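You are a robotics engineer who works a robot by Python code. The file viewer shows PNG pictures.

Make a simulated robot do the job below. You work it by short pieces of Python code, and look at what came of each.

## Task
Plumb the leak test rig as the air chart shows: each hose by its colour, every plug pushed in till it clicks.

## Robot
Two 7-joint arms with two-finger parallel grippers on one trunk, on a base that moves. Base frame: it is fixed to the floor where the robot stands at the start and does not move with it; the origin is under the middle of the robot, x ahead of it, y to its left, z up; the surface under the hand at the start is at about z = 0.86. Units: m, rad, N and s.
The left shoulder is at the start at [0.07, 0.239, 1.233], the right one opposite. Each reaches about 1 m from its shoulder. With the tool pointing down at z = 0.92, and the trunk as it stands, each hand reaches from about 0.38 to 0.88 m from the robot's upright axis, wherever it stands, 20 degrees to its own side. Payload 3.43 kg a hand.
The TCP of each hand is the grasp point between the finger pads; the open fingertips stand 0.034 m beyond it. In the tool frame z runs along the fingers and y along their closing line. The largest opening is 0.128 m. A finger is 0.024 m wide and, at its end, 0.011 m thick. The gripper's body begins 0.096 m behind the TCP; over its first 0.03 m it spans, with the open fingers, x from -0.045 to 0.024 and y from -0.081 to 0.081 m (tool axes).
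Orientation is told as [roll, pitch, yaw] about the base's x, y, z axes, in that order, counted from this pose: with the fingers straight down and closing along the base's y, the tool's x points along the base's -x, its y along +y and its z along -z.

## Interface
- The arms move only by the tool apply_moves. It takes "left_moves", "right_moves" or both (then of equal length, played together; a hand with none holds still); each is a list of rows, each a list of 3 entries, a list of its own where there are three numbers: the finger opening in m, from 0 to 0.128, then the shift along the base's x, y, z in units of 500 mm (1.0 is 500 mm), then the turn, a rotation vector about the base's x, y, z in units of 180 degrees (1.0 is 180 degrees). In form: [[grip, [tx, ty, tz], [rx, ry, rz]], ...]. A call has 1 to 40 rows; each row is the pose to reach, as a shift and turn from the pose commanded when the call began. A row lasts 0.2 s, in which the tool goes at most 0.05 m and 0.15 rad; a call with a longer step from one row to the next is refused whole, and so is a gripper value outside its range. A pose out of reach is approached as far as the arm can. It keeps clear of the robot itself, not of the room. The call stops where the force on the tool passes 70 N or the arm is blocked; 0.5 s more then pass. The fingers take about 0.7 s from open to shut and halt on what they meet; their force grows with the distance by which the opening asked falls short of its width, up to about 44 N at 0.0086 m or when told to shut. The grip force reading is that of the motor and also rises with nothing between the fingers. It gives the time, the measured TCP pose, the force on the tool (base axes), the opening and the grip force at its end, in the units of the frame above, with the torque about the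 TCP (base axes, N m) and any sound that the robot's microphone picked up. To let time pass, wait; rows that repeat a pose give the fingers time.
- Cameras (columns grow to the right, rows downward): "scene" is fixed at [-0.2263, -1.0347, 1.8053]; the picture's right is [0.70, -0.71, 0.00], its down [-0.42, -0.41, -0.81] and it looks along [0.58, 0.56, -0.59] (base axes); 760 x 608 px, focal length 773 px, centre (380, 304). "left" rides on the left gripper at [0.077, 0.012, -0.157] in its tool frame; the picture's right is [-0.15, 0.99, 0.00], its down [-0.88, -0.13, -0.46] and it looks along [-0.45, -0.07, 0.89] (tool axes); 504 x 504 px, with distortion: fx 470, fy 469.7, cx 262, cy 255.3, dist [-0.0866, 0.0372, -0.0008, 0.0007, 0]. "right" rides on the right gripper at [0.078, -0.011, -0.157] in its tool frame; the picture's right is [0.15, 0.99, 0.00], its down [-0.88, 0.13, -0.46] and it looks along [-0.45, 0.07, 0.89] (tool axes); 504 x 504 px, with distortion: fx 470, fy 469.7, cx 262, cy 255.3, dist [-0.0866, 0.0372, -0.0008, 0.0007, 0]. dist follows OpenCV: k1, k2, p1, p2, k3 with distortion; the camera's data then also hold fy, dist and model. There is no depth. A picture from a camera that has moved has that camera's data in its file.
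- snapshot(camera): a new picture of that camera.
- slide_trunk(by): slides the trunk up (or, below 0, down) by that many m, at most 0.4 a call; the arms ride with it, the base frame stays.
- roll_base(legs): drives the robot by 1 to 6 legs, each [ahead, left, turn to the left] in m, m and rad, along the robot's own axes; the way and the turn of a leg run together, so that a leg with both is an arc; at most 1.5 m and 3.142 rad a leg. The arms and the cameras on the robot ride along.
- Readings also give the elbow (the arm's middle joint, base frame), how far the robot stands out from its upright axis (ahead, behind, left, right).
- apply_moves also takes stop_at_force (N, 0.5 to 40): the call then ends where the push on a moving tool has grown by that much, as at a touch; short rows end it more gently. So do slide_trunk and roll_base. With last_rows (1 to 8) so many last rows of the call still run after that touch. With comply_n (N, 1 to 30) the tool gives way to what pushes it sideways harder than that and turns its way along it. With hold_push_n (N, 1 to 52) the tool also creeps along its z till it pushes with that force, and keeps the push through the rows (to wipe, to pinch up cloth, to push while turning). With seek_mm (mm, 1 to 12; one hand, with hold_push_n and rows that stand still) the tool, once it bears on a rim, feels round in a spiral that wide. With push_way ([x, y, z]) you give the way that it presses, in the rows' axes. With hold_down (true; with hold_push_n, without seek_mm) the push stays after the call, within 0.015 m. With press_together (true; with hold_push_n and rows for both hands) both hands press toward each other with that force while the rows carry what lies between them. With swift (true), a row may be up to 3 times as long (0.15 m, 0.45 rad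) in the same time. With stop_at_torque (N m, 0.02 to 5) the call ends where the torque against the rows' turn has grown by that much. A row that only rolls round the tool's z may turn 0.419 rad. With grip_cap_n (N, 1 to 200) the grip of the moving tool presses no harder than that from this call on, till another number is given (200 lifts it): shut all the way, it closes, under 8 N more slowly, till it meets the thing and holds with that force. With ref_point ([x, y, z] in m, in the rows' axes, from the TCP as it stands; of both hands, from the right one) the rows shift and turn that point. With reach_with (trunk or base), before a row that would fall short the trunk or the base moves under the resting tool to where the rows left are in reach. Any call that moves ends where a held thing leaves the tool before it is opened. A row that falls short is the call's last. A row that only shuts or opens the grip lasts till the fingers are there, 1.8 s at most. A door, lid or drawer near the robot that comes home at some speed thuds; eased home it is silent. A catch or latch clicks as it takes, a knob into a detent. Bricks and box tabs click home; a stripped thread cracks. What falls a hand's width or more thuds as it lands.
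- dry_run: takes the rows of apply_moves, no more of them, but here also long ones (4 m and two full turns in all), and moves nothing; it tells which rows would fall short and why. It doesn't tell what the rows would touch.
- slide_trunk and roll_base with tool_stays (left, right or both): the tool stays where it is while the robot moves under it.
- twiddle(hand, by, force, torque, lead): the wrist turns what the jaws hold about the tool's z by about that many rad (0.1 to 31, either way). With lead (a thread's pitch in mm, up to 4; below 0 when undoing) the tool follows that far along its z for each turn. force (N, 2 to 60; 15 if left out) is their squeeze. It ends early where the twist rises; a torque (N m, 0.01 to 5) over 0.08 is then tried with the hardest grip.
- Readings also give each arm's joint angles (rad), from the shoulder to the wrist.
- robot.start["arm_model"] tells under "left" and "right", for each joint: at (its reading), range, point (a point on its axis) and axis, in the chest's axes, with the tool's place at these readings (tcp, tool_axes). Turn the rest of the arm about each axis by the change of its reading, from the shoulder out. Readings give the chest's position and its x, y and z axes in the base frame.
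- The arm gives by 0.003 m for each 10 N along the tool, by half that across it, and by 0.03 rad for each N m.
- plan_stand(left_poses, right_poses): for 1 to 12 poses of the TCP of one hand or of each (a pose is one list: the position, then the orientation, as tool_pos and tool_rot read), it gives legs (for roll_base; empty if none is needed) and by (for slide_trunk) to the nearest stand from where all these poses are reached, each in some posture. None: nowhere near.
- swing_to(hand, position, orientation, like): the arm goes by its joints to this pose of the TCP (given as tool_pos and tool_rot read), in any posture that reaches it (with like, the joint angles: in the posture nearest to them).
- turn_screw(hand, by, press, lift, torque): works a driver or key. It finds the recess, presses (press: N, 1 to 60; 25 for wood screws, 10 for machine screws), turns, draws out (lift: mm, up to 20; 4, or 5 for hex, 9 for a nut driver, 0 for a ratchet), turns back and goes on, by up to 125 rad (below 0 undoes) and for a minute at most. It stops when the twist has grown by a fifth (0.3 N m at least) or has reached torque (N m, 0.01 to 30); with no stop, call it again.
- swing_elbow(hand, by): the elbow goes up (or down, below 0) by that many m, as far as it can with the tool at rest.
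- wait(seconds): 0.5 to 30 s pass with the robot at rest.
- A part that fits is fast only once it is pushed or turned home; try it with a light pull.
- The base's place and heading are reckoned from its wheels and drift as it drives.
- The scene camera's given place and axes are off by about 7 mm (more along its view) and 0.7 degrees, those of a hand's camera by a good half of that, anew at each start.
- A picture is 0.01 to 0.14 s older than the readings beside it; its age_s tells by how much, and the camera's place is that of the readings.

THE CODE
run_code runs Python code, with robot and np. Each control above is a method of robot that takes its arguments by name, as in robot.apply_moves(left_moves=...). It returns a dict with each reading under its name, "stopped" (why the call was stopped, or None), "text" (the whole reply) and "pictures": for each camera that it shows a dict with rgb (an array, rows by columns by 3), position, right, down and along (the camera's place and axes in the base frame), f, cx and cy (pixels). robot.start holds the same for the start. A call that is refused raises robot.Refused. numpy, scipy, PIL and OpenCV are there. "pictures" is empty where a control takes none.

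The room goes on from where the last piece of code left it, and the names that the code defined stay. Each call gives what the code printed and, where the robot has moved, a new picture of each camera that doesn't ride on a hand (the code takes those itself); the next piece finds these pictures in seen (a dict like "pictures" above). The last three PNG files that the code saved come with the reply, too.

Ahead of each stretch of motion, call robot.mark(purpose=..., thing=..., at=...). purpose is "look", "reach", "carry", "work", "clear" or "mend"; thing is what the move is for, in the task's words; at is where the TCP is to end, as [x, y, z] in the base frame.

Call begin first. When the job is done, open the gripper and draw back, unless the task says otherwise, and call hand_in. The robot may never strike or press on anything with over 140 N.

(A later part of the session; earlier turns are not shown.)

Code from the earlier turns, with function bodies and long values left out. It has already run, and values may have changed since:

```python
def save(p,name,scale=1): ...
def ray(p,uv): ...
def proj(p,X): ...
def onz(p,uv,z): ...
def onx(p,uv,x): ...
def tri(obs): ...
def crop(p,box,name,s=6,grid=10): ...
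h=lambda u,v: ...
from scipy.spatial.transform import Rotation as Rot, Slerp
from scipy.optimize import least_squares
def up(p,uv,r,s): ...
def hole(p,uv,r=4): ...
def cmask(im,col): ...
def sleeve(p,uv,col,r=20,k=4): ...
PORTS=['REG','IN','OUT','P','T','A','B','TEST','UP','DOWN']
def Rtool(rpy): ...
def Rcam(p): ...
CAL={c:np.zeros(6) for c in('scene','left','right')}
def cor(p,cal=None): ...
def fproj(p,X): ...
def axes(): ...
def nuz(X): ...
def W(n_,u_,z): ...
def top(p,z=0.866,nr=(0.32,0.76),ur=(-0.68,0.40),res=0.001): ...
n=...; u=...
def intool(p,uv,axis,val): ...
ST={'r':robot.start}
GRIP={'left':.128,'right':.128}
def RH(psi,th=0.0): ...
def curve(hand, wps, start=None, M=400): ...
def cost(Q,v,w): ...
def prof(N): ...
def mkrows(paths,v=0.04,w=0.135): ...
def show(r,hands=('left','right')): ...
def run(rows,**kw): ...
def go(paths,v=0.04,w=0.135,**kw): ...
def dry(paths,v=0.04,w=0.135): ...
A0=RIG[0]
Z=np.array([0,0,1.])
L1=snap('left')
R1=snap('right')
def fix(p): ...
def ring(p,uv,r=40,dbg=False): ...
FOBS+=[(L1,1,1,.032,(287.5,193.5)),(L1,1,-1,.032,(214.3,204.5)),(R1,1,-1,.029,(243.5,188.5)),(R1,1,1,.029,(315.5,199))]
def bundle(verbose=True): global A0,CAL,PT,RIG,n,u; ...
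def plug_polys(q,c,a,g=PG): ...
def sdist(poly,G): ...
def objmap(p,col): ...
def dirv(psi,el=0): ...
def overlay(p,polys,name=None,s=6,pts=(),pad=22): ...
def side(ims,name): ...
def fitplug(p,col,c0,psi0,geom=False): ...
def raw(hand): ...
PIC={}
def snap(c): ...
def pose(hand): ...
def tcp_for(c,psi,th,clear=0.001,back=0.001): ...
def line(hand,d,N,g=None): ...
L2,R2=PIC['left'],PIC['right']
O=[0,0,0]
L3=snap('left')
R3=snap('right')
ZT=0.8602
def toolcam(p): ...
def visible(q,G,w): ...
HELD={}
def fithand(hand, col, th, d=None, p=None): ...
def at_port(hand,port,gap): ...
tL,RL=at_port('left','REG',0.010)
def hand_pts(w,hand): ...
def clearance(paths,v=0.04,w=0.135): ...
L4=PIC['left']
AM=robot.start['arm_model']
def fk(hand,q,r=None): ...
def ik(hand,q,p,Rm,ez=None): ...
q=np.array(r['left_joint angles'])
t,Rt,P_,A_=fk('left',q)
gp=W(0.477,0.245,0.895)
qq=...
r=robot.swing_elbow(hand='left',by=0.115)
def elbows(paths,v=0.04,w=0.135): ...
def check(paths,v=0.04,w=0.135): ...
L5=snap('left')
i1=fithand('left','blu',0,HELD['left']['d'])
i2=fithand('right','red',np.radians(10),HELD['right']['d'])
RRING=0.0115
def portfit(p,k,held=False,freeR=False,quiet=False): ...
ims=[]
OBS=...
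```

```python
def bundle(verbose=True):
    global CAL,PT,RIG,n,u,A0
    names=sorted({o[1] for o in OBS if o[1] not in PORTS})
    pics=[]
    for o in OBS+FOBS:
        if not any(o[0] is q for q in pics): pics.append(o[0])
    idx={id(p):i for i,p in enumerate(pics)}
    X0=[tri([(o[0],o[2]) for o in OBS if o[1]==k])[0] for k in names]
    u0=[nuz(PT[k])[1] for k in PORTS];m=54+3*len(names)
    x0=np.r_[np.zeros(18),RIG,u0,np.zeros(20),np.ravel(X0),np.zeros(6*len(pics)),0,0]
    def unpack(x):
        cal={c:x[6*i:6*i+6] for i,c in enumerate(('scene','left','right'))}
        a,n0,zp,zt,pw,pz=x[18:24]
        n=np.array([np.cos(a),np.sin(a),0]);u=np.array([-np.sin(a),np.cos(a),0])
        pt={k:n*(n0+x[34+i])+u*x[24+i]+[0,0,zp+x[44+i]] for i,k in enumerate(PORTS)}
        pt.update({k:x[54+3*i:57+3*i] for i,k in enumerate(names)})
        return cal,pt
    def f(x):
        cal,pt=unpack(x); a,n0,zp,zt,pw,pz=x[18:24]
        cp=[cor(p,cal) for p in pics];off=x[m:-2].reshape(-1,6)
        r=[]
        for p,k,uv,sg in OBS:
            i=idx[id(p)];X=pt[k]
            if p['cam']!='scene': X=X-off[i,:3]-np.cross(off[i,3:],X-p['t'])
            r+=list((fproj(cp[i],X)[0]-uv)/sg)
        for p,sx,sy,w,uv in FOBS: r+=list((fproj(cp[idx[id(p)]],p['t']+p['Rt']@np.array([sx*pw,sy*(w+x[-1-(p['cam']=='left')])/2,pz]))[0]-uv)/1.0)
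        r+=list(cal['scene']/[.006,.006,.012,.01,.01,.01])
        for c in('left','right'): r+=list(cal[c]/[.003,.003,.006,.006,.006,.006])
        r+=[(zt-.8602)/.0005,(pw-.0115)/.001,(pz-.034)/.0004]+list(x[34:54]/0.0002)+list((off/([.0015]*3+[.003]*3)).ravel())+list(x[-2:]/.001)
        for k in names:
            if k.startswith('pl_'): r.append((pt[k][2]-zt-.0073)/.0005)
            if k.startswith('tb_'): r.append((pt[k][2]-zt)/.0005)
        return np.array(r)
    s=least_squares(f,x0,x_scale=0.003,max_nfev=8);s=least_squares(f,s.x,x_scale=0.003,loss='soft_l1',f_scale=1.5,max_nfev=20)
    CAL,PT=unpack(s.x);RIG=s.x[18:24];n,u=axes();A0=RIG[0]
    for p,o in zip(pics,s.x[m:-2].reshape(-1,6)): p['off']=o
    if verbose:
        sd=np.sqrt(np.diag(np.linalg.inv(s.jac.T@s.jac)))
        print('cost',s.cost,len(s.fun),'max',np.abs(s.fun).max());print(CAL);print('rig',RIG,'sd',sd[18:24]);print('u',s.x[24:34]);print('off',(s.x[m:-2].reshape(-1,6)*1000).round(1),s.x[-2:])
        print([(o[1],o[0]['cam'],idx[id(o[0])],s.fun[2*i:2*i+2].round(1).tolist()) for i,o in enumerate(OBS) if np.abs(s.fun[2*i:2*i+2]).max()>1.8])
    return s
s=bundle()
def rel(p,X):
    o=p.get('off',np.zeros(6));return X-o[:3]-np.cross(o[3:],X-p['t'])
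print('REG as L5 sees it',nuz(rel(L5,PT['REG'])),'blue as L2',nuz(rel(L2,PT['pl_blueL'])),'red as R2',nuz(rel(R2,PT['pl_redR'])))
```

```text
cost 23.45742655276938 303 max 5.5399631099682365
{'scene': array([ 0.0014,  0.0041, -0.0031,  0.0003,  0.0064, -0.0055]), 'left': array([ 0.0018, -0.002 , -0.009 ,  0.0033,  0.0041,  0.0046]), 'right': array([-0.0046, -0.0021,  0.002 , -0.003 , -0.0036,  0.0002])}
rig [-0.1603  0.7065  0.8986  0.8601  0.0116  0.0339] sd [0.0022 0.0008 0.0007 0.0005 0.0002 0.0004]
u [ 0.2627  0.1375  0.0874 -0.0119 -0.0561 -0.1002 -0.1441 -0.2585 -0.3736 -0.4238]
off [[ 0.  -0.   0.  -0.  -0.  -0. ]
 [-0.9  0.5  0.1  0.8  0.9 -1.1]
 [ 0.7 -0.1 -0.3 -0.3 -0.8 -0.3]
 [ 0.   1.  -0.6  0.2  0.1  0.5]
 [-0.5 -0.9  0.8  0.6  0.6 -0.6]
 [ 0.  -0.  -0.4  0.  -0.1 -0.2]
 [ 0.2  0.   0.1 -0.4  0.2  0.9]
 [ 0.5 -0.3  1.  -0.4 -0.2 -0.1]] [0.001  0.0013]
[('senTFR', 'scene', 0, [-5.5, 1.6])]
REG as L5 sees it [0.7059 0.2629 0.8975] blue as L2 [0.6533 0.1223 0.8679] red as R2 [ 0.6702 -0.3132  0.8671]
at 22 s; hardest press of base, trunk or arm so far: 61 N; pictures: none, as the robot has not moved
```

```python
tL,RL=at_port('left','REG',0.007);tL=tL-0.001*Z
paths={'left':[(tL-0.008*n-0.008*u,RL,None),(tL,RL,None)]}
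check(paths,0.02)
robot.mark(purpose='carry',thing='blue plug to REGULATOR OUT',at=tL.tolist())
r=go(paths,0.02);print(nuz(r['left_elbow']),nuz(tL))
def aim(hand,port):
    H=HELD[hand];i1=fithand(hand,H['col'],H['th'],H['d']);p=PIC[hand];H=HELD[hand]
    X,uv,im=portfit(p,port,held=True)
    tip=p['t']+p['Rt']@H['tip'];print('tip',nuz(tip),'axis',nuz(p['Rt']@H['a']),'port seen',nuz(X),'model',nuz(PT[port]))
    return X,tip,im
X,tip,im=aim('left','REG');im.save('c1.png');save(PIC['left'],'l.png',2)
print(portfit(PIC['left'],'IN')[0])
```

```text
left near {'reg': (0.0075, 5), 'knob': (0.0225, 5)} lowest 0.8918
hands apart 0.554
left elbow max u 0.409 (wall 0.467) min z 1.34 end [0.4137 0.4095 1.342 ] q [ 1.89  0.29 -2.39  1.38 -1.04  0.97 -2.5 ] joint margin 0.17
rows [6] every row is in reach
t 24.0 stopped: None {"left joints allow a turn about the tool's z of": [0.524, -5.585], 'hardest press of base, trunk or arm so far': '61 N', 'stops so far': 1}
  left nuz [0.666  0.2622 0.927 ] rot [-0.001, 0.0, -0.158] F [-0.1  0.4  1.1] T [0.01, 0.03, 0.02] w 0.0146 43.8
[0.4064 0.4397 1.3014] [0.6661 0.2623 0.9258]
left blu in tool [-0.0026 -0.0001  0.0282] [-0.9999  0.0136  0.    ] tip [-0.0341  0.0003  0.0282]
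REG seen du,dz,R (mm) [ 0.36 -1.92 11.5 ] rms 0.146
tip [0.7007 0.2623 0.8976] axis [ 0.9999  0.016  -0.0001] port seen [0.7065 0.2631 0.8966] model [0.7065 0.2627 0.8986]
IN seen du,dz,R (mm) [-0.63 -1.77 11.5 ] rms 0.187
[0.7193 0.0224 0.8968]
at 24 s; hardest press of base, trunk or arm so far: 61 N; pictures: scene, c1.png, l.png
```

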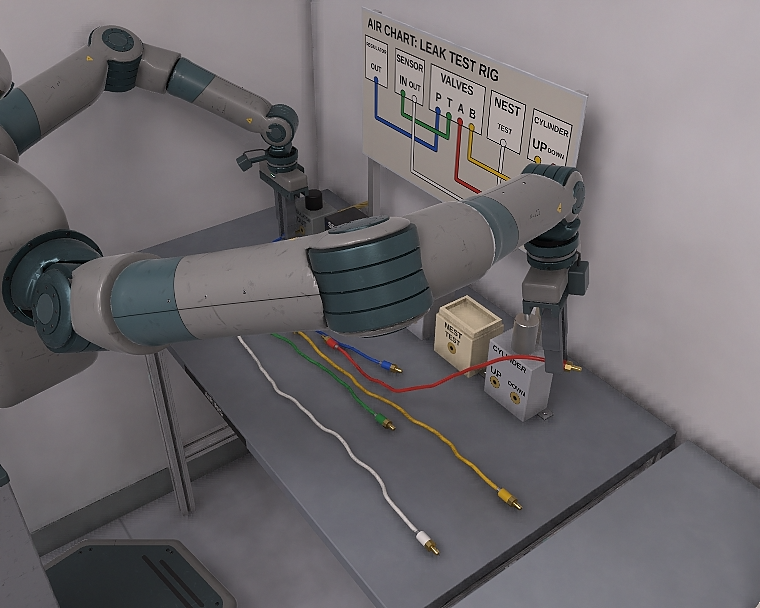

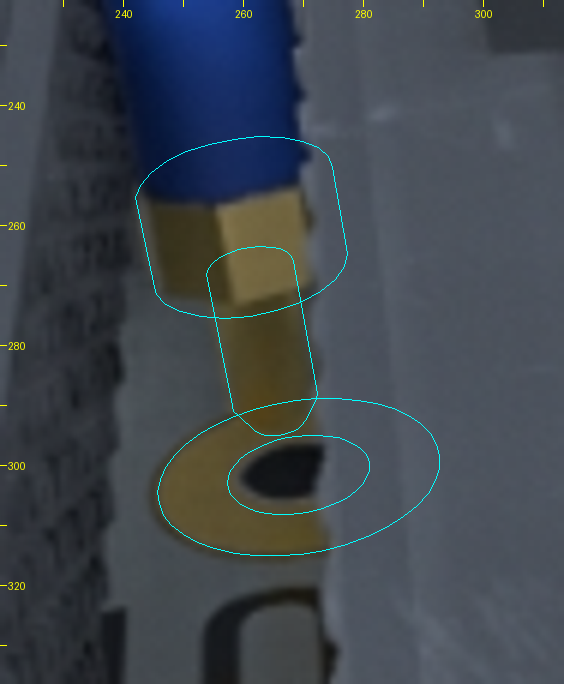

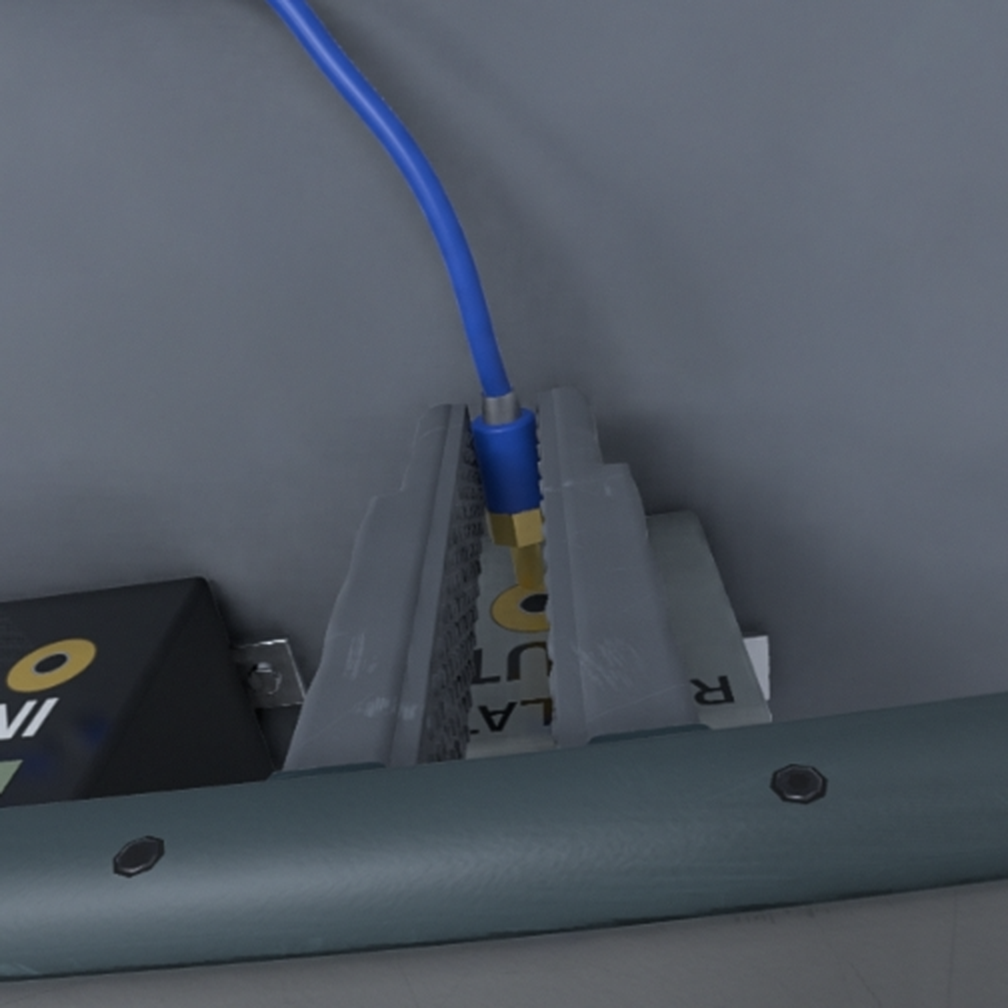

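```python
print(r['left_joint angles'],r['stands out'])
def cmp(hand,ra,rb):
    q=np.array(ra[hand+'_joint angles']);qb=np.array(rb[hand+'_joint angles'])
    ta,Ra=fk(hand,q)[:2];tb,Rb,Pb,_=fk(hand,qb);sl=Slerp([0,1],Rot.from_matrix([Ra,Rb]))
    print(hand,'from',q)
    for s_ in np.linspace(0,1,15): q=ik(hand,q,ta+(tb-ta)*s_,sl(s_).as_matrix())
    print('   minnorm',q.round(3),'actual',qb,'elbow diff',Pb[3]-fk(hand,q)[2][3])
cmp('left',robot.start,L3['r']);cmp('left',L3['r'],L4['r']);cmp('left',L5['r'],r)
cmp('right',robot.start,R3['r']);cmp('right',R3['r'],L4['r'])
d=robot.dry_run(**line('left',0.022*n,8));print({k:v for k,v in d.items() if k!='pictures'})
```

```text
[1.784, 0.372, -2.159, 1.379, -1.251, 1.121, -2.424] [0.758, 0.299, 0.456, 0.692]
left from [ 1.916  0.272 -1.4    1.707 -1.201  1.775 -1.639]
   minnorm [ 1.498  0.23  -1.731  1.372 -1.61   1.378 -0.811] actual [ 1.525  0.225 -1.777  1.372 -1.576  1.344 -0.81 ] elbow diff [ 0.001  -0.0018  0.0101]
left from [ 1.525  0.225 -1.777  1.372 -1.576  1.344 -0.81 ]
   minnorm [ 1.574  0.464 -1.76   1.401 -1.537  1.38  -2.379] actual [ 1.571  0.464 -1.754  1.401 -1.541  1.384 -2.379] elbow diff [-0.0001  0.0001 -0.0011]
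left from [ 1.904  0.209 -2.382  1.417 -1.038  0.942 -2.403]
   minnorm [ 1.892  0.285 -2.392  1.379 -1.04   0.967 -2.504] actual [ 1.784  0.372 -2.159  1.379 -1.251  1.121 -2.424] elbow diff [-0.0001  0.0314 -0.0403]
right from [-0.309  2.295  0.419  2.04   2.203 -1.29   0.646]
   minnorm [-1.031  2.719  0.141  1.669  2.163 -0.624  2.235] actual [-1.107  2.501  0.445  1.669  1.834 -0.883  2.407] elbow diff [-0.0255 -0.0733 -0.0431]
right from [-1.107  2.501  0.445  1.669  1.834 -0.883  2.407]
   minnorm [-0.451  2.068  0.301  1.59   1.836 -1.34   1.419] actual [-0.457  2.059  0.318  1.59   1.826 -1.351  1.422] elbow diff [-0.0003 -0.0016 -0.0032]
{'stopped': None, 'text': 'every row is in reach', 'every row is in reach': ''}
at 24 s; hardest press of base, trunk or arm so far: 61 N; pictures: scene
```

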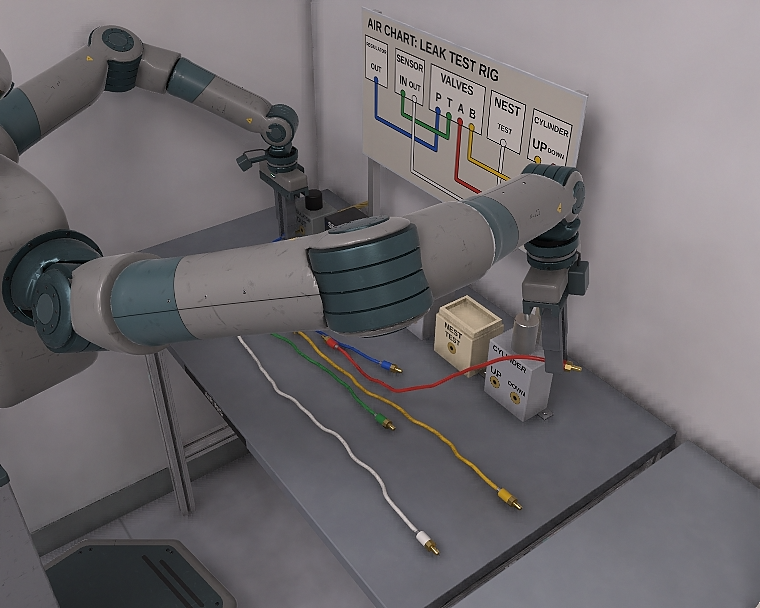

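```python
def pushrows(hand,side_,dist,step=0.003):
    N=max(2,int(np.ceil(dist/step)))
    return {hand+'_moves':[[GRIP[hand],((np.array(side_)*min(1,(i+1)/1.0)+n*dist*(i+1)/N)/0.5).tolist(),[0,0,0]] for i in range(N)]}
def tipnow(hand):
    t,Rm=pose(hand);return nuz(t+Rm@HELD[hand]['tip'])
HELD['left']['c'][0]=-0.0021;HELD['left']['tip'][0]=-0.0336
robot.mark(purpose='work',thing='blue plug into REGULATOR OUT',at=at_port('left','REG',-0.014)[0].tolist())
r=run(pushrows('left',0.0008*u-0.0002*Z,0.012),stop_at_force=8)
print(tipnow('left'),r['left_joint angles'],nuz(r['left_elbow']),r['stands out'])
crop(PIC['left'],(200,180,330,340),'c1.png',6)
```

```text
t 25.3 stopped: None {"left joints allow a turn about the tool's z of": [0.524, -5.585], 'hardest press of base, trunk or arm so far': '61 N', 'stops so far': 1}
  left nuz [0.6772 0.2609 0.9265] rot [-0.002, 0.006, -0.159] F [-3.7  1.  -1.2] T [0.01, 0.08, 0.01] w 0.0146 44.0
[0.711  0.2625 0.8976] [1.768, 0.356, -2.147, 1.323, -1.237, 1.14, -2.461] [0.4095 0.4337 1.2996] [0.769, 0.299, 0.449, 0.692]
at 25 s; hardest press of base, trunk or arm so far: 61 N; pictures: scene, c1.png
```

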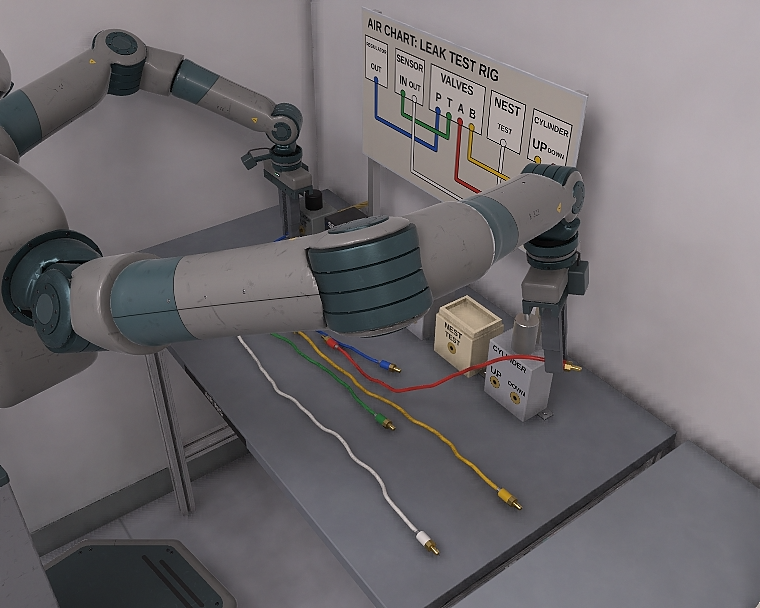

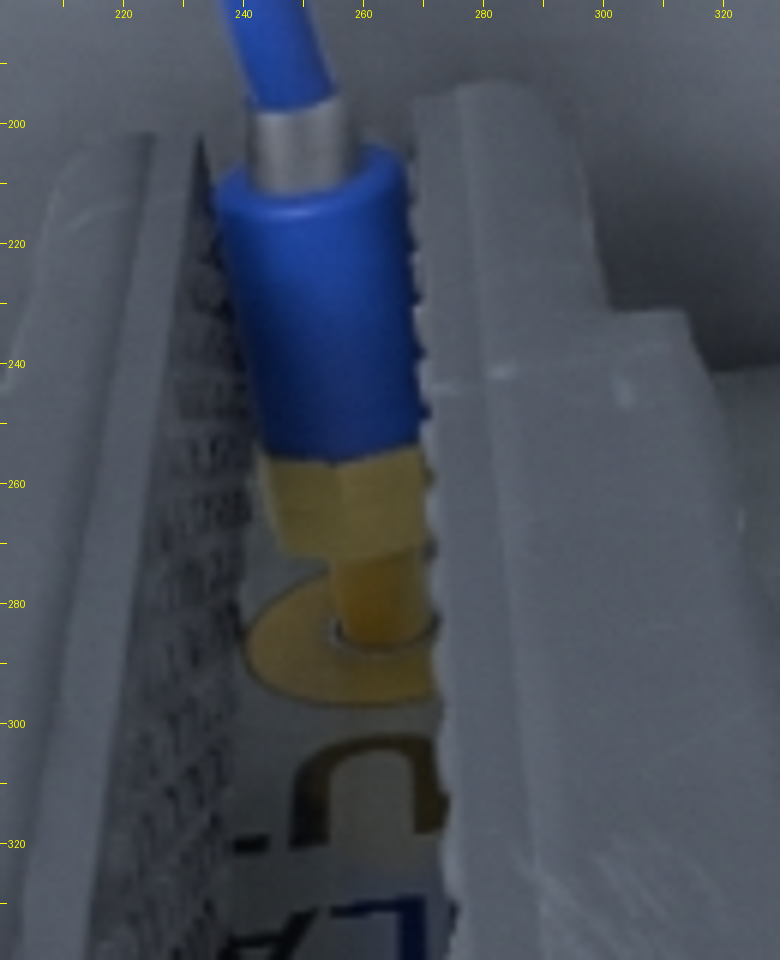

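```python
r=run(pushrows('left',[0,0,0],0.014,0.002),stop_at_force=25)
print(r['text']);print(tipnow('left'))
crop(PIC['left'],(200,180,330,340),'c1.png',6)
```

```text
t 27.2 stopped: None {"left joints allow a turn about the tool's z of": [0.524, -5.585], 'heard': 'snap', 'hardest press of base, trunk or arm so far': '61 N', 'stops so far': 1}
  left nuz [0.6881 0.2621 0.9265] rot [0.0, 0.015, -0.155] F [-13.6   0.8   1.8] T [0.06, 0.31, 0.02] w 0.0146 43.3
time: 27.2
left_tool_pos: [0.7211, 0.1489, 0.9265]
left_tool_rot: [0.0, 0.015, -0.155]
left_ft_force: [-13.3, 3.0, 1.8]
left_ft_torque: [0.06, 0.31, 0.02]
left_grip_width: 0.0146
left_finger_force: 43.3
left_joint angles: [1.747, 0.332, -2.133, 1.25, -1.218, 1.169, -2.505]
left_elbow: [0.4814, 0.3532, 1.2887]
right_tool_pos: [0.5441, -0.6319, 1.1215]
right_tool_rot: [0.007, -0.175, -1.218]
right_ft_force: [-0.1, 0.5, -0.2]
right_ft_torque: [0.02, 0.0, 0.01]
right_grip_width: 0.0131
right_finger_force: 44.1
right_joint angles: [-0.468, 2.054, 0.318, 1.578, 1.827, -1.346, 1.408]
right_elbow: [0.1922, -0.6112, 1.4073]
left joints allow a turn about the tool's z of: [0.524, -5.585]
trunk travel left (down, up): [-0.713, 0.227]
robot x, y, heading: [0.0044, 0.0004, -0.001]
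stands out: [0.782, 0.299, 0.439, 0.691]
chest position: [0.0026, -0.0028, 1.2326]
chest axes: [[1.0, 0.0002, -0.0022], [-0.0002, 1.0, 0.0013], [0.0022, -0.0013, 1.0]]
heard: snap
hardest press of base, trunk or arm so far: 61 N
stops so far: 1
[0.7214 0.2629 0.898 ]
at 27 s; hardest press of base, trunk or arm so far: 61 N; pictures: scene, c1.png
```

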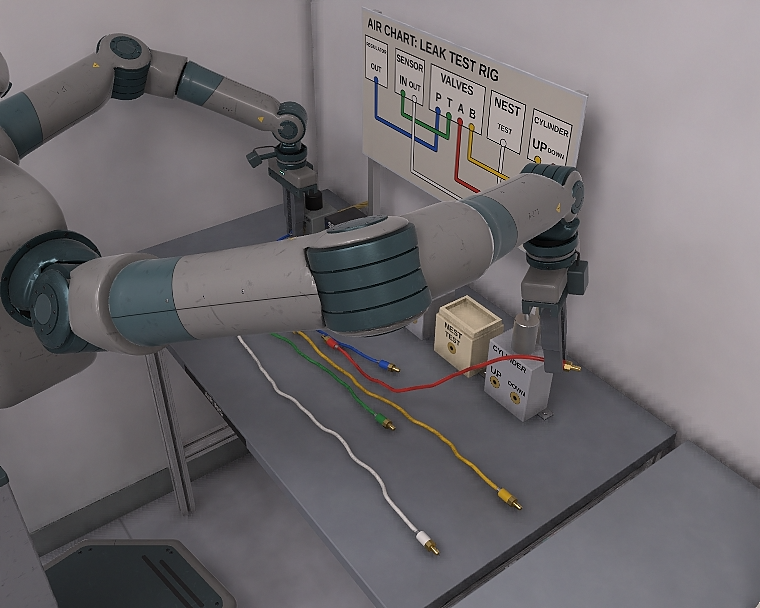

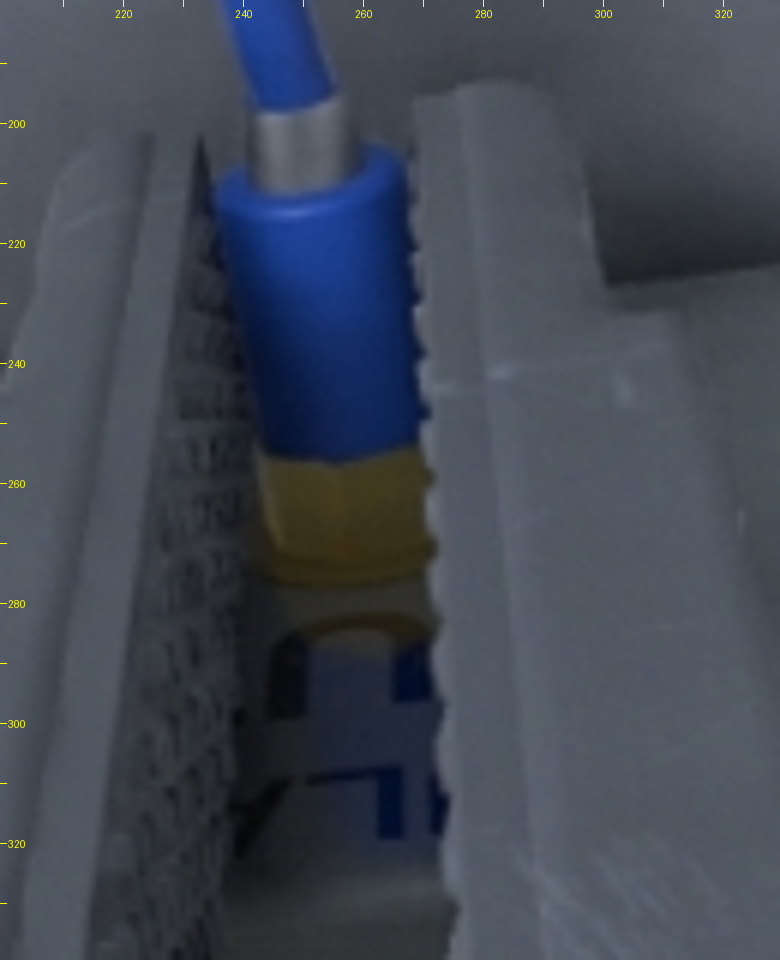

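```python
robot.mark(purpose='work',thing='light pull on the blue plug in REGULATOR OUT',at=(pose('left')[0]-0.002*n).tolist())
r=run(line('left',-0.0062*n,3));print(tipnow('left'))
crop(PIC['left'],(200,180,330,340),'c1.png',6)
top(snap('scene'),ZT+.007,(0.48,0.70),(-0.36,0.0),0.0004).save('top.png')
```

```text
t 28.0 stopped: None {"left joints allow a turn about the tool's z of": [0.524, -5.585], 'hardest press of base, trunk or arm so far': '61 N', 'stops so far': 1}
  left nuz [0.6878 0.2622 0.9262] rot [-0.003, 0.003, -0.161] F [-1.4 -0.2  0.3] T [0.04, 0.07, -0.03] w 0.0146 43.9
[0.7212 0.263  0.8978]
at 28 s; hardest press of base, trunk or arm so far: 61 N; pictures: scene, c1.png, top.png
```

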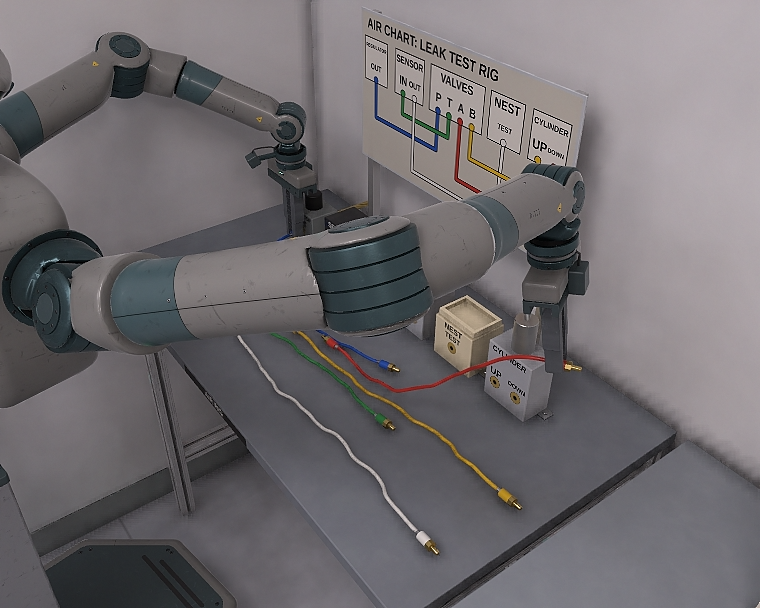

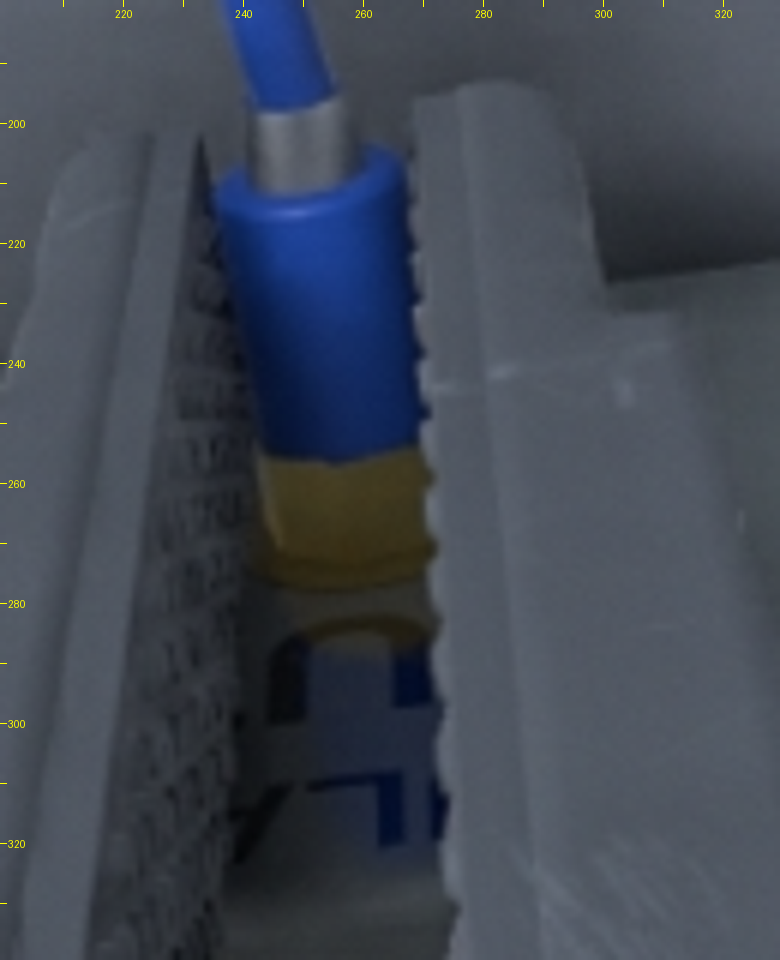

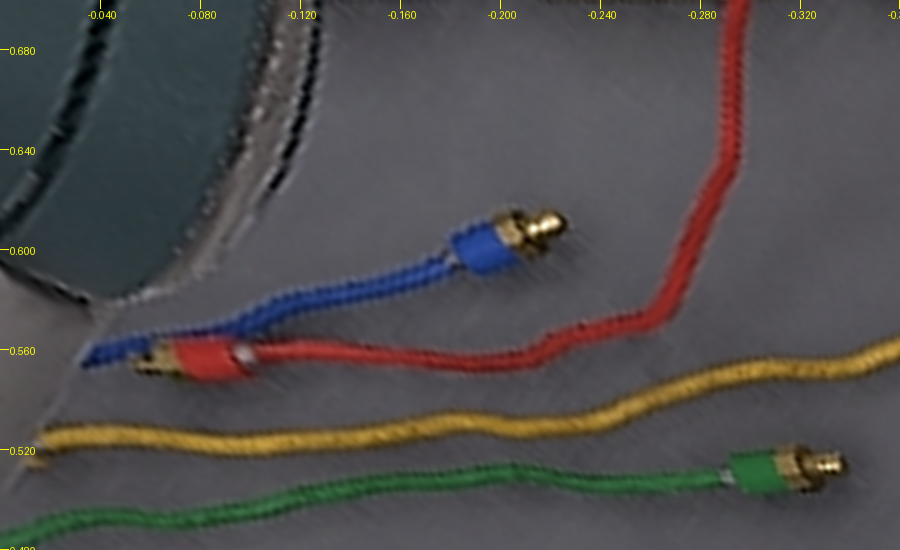

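```python
r=run(line('left',-0.004*n,2));print(tipnow('left'))
crop(PIC['left'],(200,180,330,340),'c1.png',6)
cB=W(0.601,-0.196,ZT+.0073);psB=A0-np.radians(72)
tL,RL=tcp_for(cB,psB,0,0.001,0.002)
p0,Rs=pose('left')
paths={'left':[(p0+0.07*Z-0.02*n-0.01*u,Rs,0.03),(tL+0.12*Z+0.03*u,RL,0.03),(tL+0.05*Z,RL,0.03)]}
check(paths)
```

```text
t 28.8 stopped: None {"left joints allow a turn about the tool's z of": [0.524, -5.585], 'hardest press of base, trunk or arm so far': '61 N', 'stops so far': 1}
  left nuz [0.6867 0.2629 0.9267] rot [-0.001, -0.01, -0.158] F [ 9.4 -0.8 -2.6] T [-0.04, -0.2, 0.01] w 0.0146 43.9
[0.7203 0.2627 0.8988]
left near {'reg': (-0.0115, 0), 'knob': (0.0035, 0), 'sensor': (0.0216, 4)} lowest 0.8987
hands apart 0.146
left elbow max u 0.433 (wall 0.467) min z 1.26 end [0.4337 0.0945 1.258 ] q [ 1.67 -0.45 -1.92  0.92 -1.25  1.31 -3.25] joint margin -0.25
rows [16] left hand would fall short: row 13, 14, 15, 16 (row 13: joint 7 at its end (1 is at the shoulder); short by 0.04 m and 0.105 rad; no clear posture reaches the last pose from here; it does with the base 0.1 m ahead and 0.0 to the left; it does with the tool turned by [-0.157, -0.209, 0.0] rad about the base axes; with reach_with the robot looks for a place from which the rows are in reach)
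at 29 s; hardest press of base, trunk or arm so far: 61 N; pictures: scene, c1.png
```

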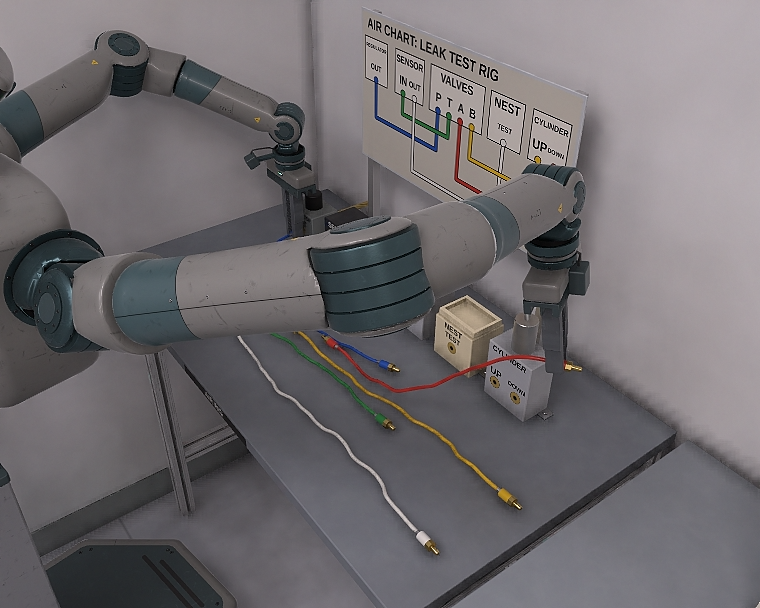

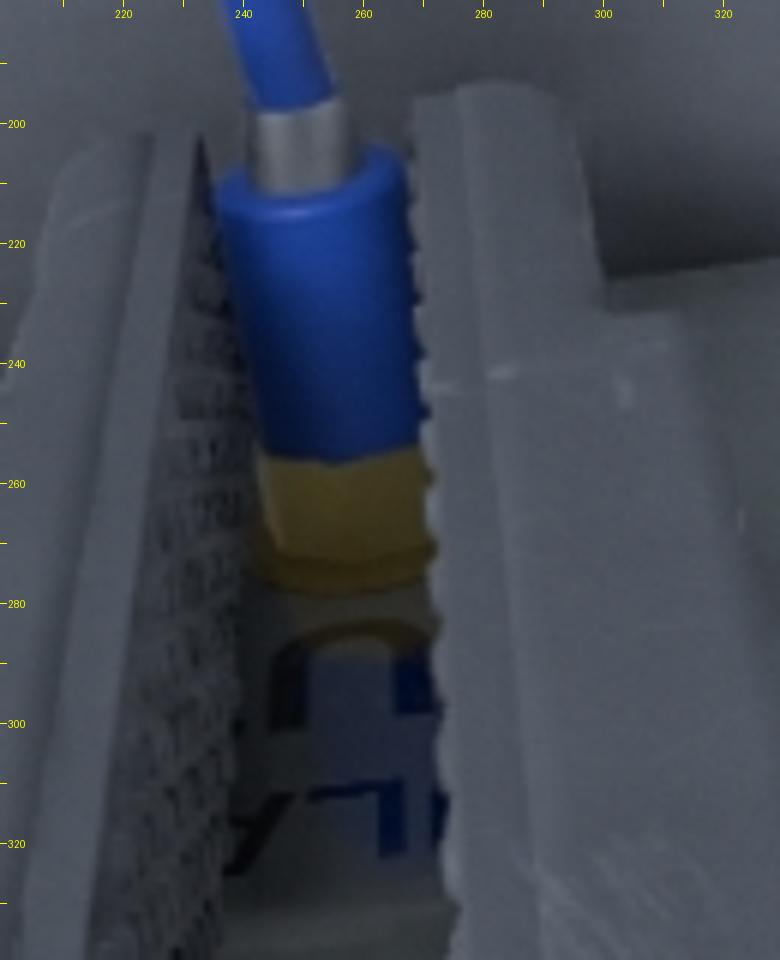

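```python
HELD.pop('left')
for thd,hd_ in[(10,-72),(10,-62),(10,-55),(14,-62),(14,-55)]:
    tL,RL=tcp_for(cB,A0+np.radians(hd_),np.radians(thd),0.001,0.002)
    paths={'left':[(p0+0.07*Z-0.02*n-0.01*u,Rs,0.03),(tL+0.12*Z+0.03*u,RL,0.03),(tL+0.05*Z,RL,0.03),(tL,RL,0.03)]}
    print(thd,hd_);elbows(paths);dry(paths)
```

```text
10 -72
left elbow max u 0.434 (wall 0.467) min z 1.23 end [0.4501 0.145  1.235 ] q [ 1.61 -0.33 -1.95  1.12 -1.36  1.06 -3.15] joint margin -0.15
rows [18] left hand would fall short: row 14, 15, 16, 17, 18 (row 14: joint 7 at its end (1 is at the shoulder); short by 0.038 m and 0.087 rad; another posture of the arm reaches the last pose; with reach_with the robot looks for a place from which the rows are in reach)
10 -62
left elbow max u 0.434 (wall 0.467) min z 1.24 end [0.4492 0.1419 1.2427] q [ 1.63 -0.34 -1.97  1.15 -1.37  1.04 -2.94] joint margin 0.06
rows [18] every row is in reach
10 -55
left elbow max u 0.434 (wall 0.467) min z 1.25 end [0.4482 0.1385 1.2479] q [ 1.65 -0.35 -1.99  1.16 -1.38  1.02 -2.79] joint margin 0.06
rows [18] every row is in reach
14 -62
left elbow max u 0.434 (wall 0.467) min z 1.25 end [0.4535 0.1608 1.2459] q [ 1.64 -0.29 -1.98  1.23 -1.43  0.95 -2.88] joint margin 0.11
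rows [18] every row is in reach
14 -55
left elbow max u 0.434 (wall 0.467) min z 1.25 end [0.4521 0.1557 1.2529] q [ 1.66 -0.3  -2.    1.25 -1.44  0.94 -2.72] joint margin 0.10
rows [18] every row is in reach
at 29 s; hardest press of base, trunk or arm so far: 61 N; pictures: scene
```

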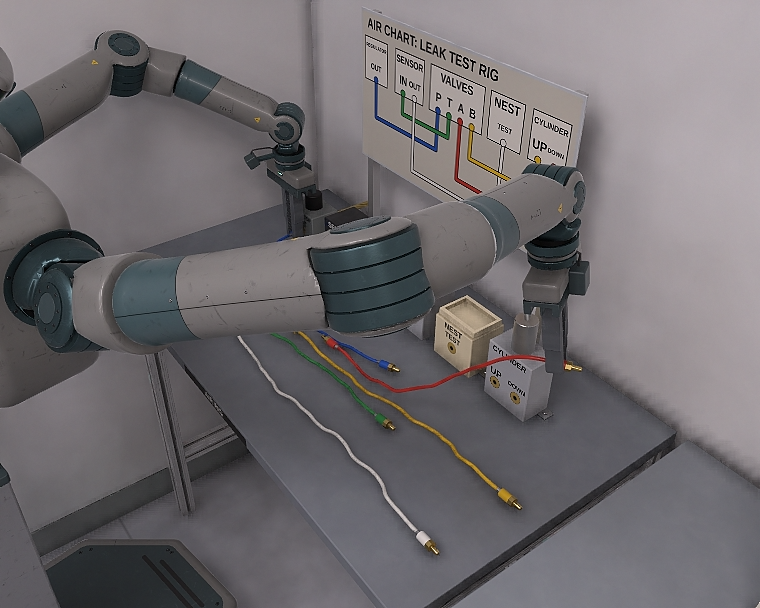

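```python
def release(hand,thing,g=0.028,back=0.003):
    robot.mark(purpose='clear',thing=thing,at=pose(hand)[0].tolist())
    HELD.pop(hand,None)
    return run({hand+'_moves':[[g,(back*n/0.5).tolist(),O]]*2})
release('left','blue plug in REGULATOR OUT',0.03)
p0,Rs=pose('left');T10=np.radians(10)
tL,RL=tcp_for(cB,A0+np.radians(-62),T10,0.001,0.002)
paths={'left':[(p0+0.08*Z-0.025*n-0.005*u,Rs,0.03),(tL+0.12*Z+0.03*u,RL,0.03),(tL+0.05*Z,RL,0.03)]}
clearance(paths);elbows(paths)
robot.mark(purpose='reach',thing="blue hose's free plug",at=tL.tolist())
r=go(paths);print(r['left_joint angles'])
p=snap('left');save(p,'l.png',2)
cB,psB,im=fitplug(p,'blu',cB,psB);im.save('c1.png')
```

```text
t 29.7 stopped: None {"left joints allow a turn about the tool's z of": [0.524, -5.585], 'hardest press of base, trunk or arm so far': '61 N', 'stops so far': 1}
  left nuz [0.6845 0.2607 0.926 ] rot [-0.003, 0.005, -0.157] F [0.3 0.7 0.5] T [0.0, -0.01, -0.03] w 0.0295 0.1
left near {'reg': (0.0112, 0), 'knob': (0.0261, 0)} lowest 0.8982
hands apart 0.191
left elbow max u 0.434 (wall 0.467) min z 1.27 end [0.4482 0.148  1.2734] q [ 1.7  -0.32 -1.92  1.17 -1.33  1.09 -2.94] joint margin 0.06
t 33.6 stopped: None {"left joints allow a turn about the tool's z of": [0.0, -2.793], 'hardest press of base, trunk or arm so far': '61 N', 'stops so far': 1}
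  left nuz [ 0.5989 -0.1907  0.9484] rot [0.006, -0.175, -1.249] F [0.3 0.1 0. ] T [0.03, -0.01, 0.0] w 0.0295 0.0
[1.71, -0.319, -1.925, 1.176, -1.328, 1.087, -2.944]
blu nuz [ 0.6031 -0.1957  0.8675] heading -70.4 rms 0.125 []
at 34 s; hardest press of base, trunk or arm so far: 61 N; pictures: scene, l.png, c1.png
```

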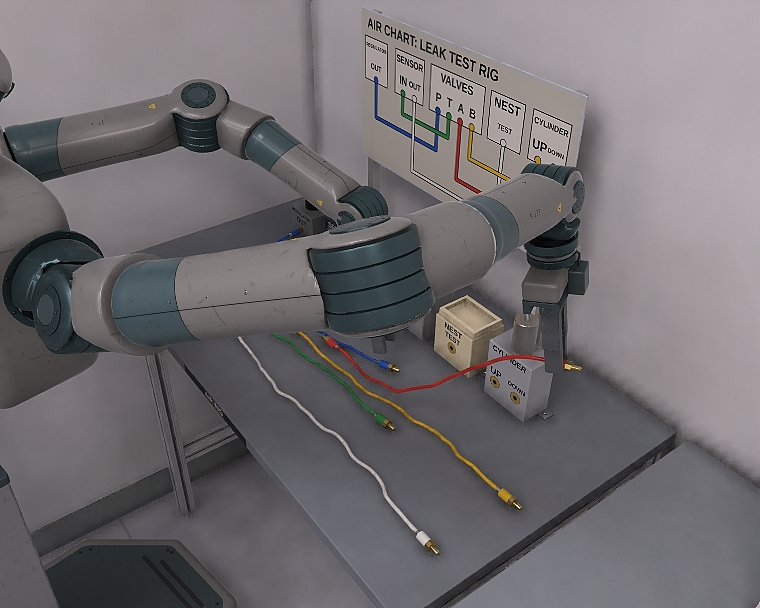

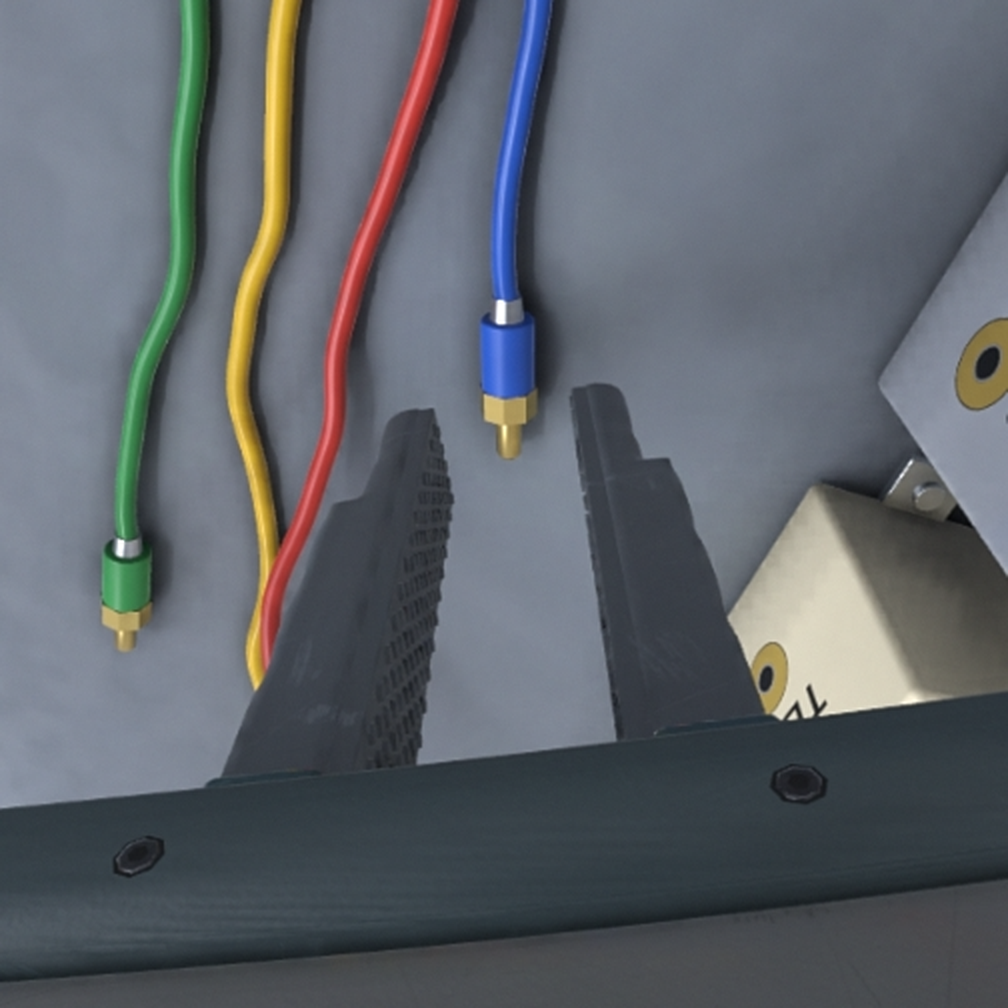

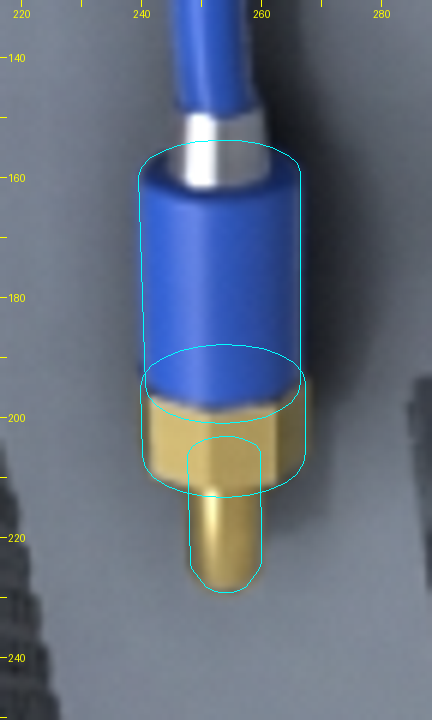

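```python
L6=PIC['left']
def grasp(tg,clear=0.0006,back=0.002):
    # tg: hand -> (centre, heading, tilt, colour)
    paths={}
    for hd,(c,psi,th,col) in tg.items():
        t,Rm=tcp_for(c,psi,th,clear,back);paths[hd]=[(t+0.025*Z,Rm,None),(t,Rm,None)]
    r=go(paths,v=0.018)
    if r['stopped'] or max(abs(r[hd+'_ft_force'][2]) for hd in tg)>9: print('NOT CLOSED');return []
    r=run({hd+'_moves':[[0,[0,0,max(0,r[hd+'_ft_force'][2]-1)*0.0004/0.5],O]] for hd in tg})
    return [fithand(hd,v[3],v[2]) for hd,v in tg.items()]
ims=grasp({'left':(cB,A0+np.radians(-62.5),T10,'blu')});side(ims,'c1.png');save(PIC['left'],'l.png',2)
```

```text
t 35.2 stopped: None {"left joints allow a turn about the tool's z of": [0.0, -5.934], 'hardest press of base, trunk or arm so far': '61 N', 'stops so far': 1}
  left nuz [ 0.5977 -0.1907  0.8965] rot [-0.005, -0.179, -1.244] F [ 0.1  0.3 -0.6] T [0.0, 0.03, 0.0] w 0.0295 0.0
t 35.8 stopped: None {'left_mean force': [-0.29, -0.08, 0.51], 'right_mean force': [-0.35, 0.19, -0.51], "left joints allow a turn about the tool's z of": [0.0, -5.934], 'hardest press of base, trunk or arm so far': '61 N', 'stops so far': 1}
  left nuz [ 0.5976 -0.1905  0.8964] rot [-0.006, -0.177, -1.246] F [ 0.4 -0.   0.7] T [-0.05, -0.04, -0.01] w 0.0146 43.9
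left blu in tool [-0.0017  0.0003  0.0291] [-0.9845 -0.0229  0.1736] tip [-0.0328 -0.0004  0.0346]
at 36 s; hardest press of base, trunk or arm so far: 61 N; pictures: scene, c1.png, l.png
```

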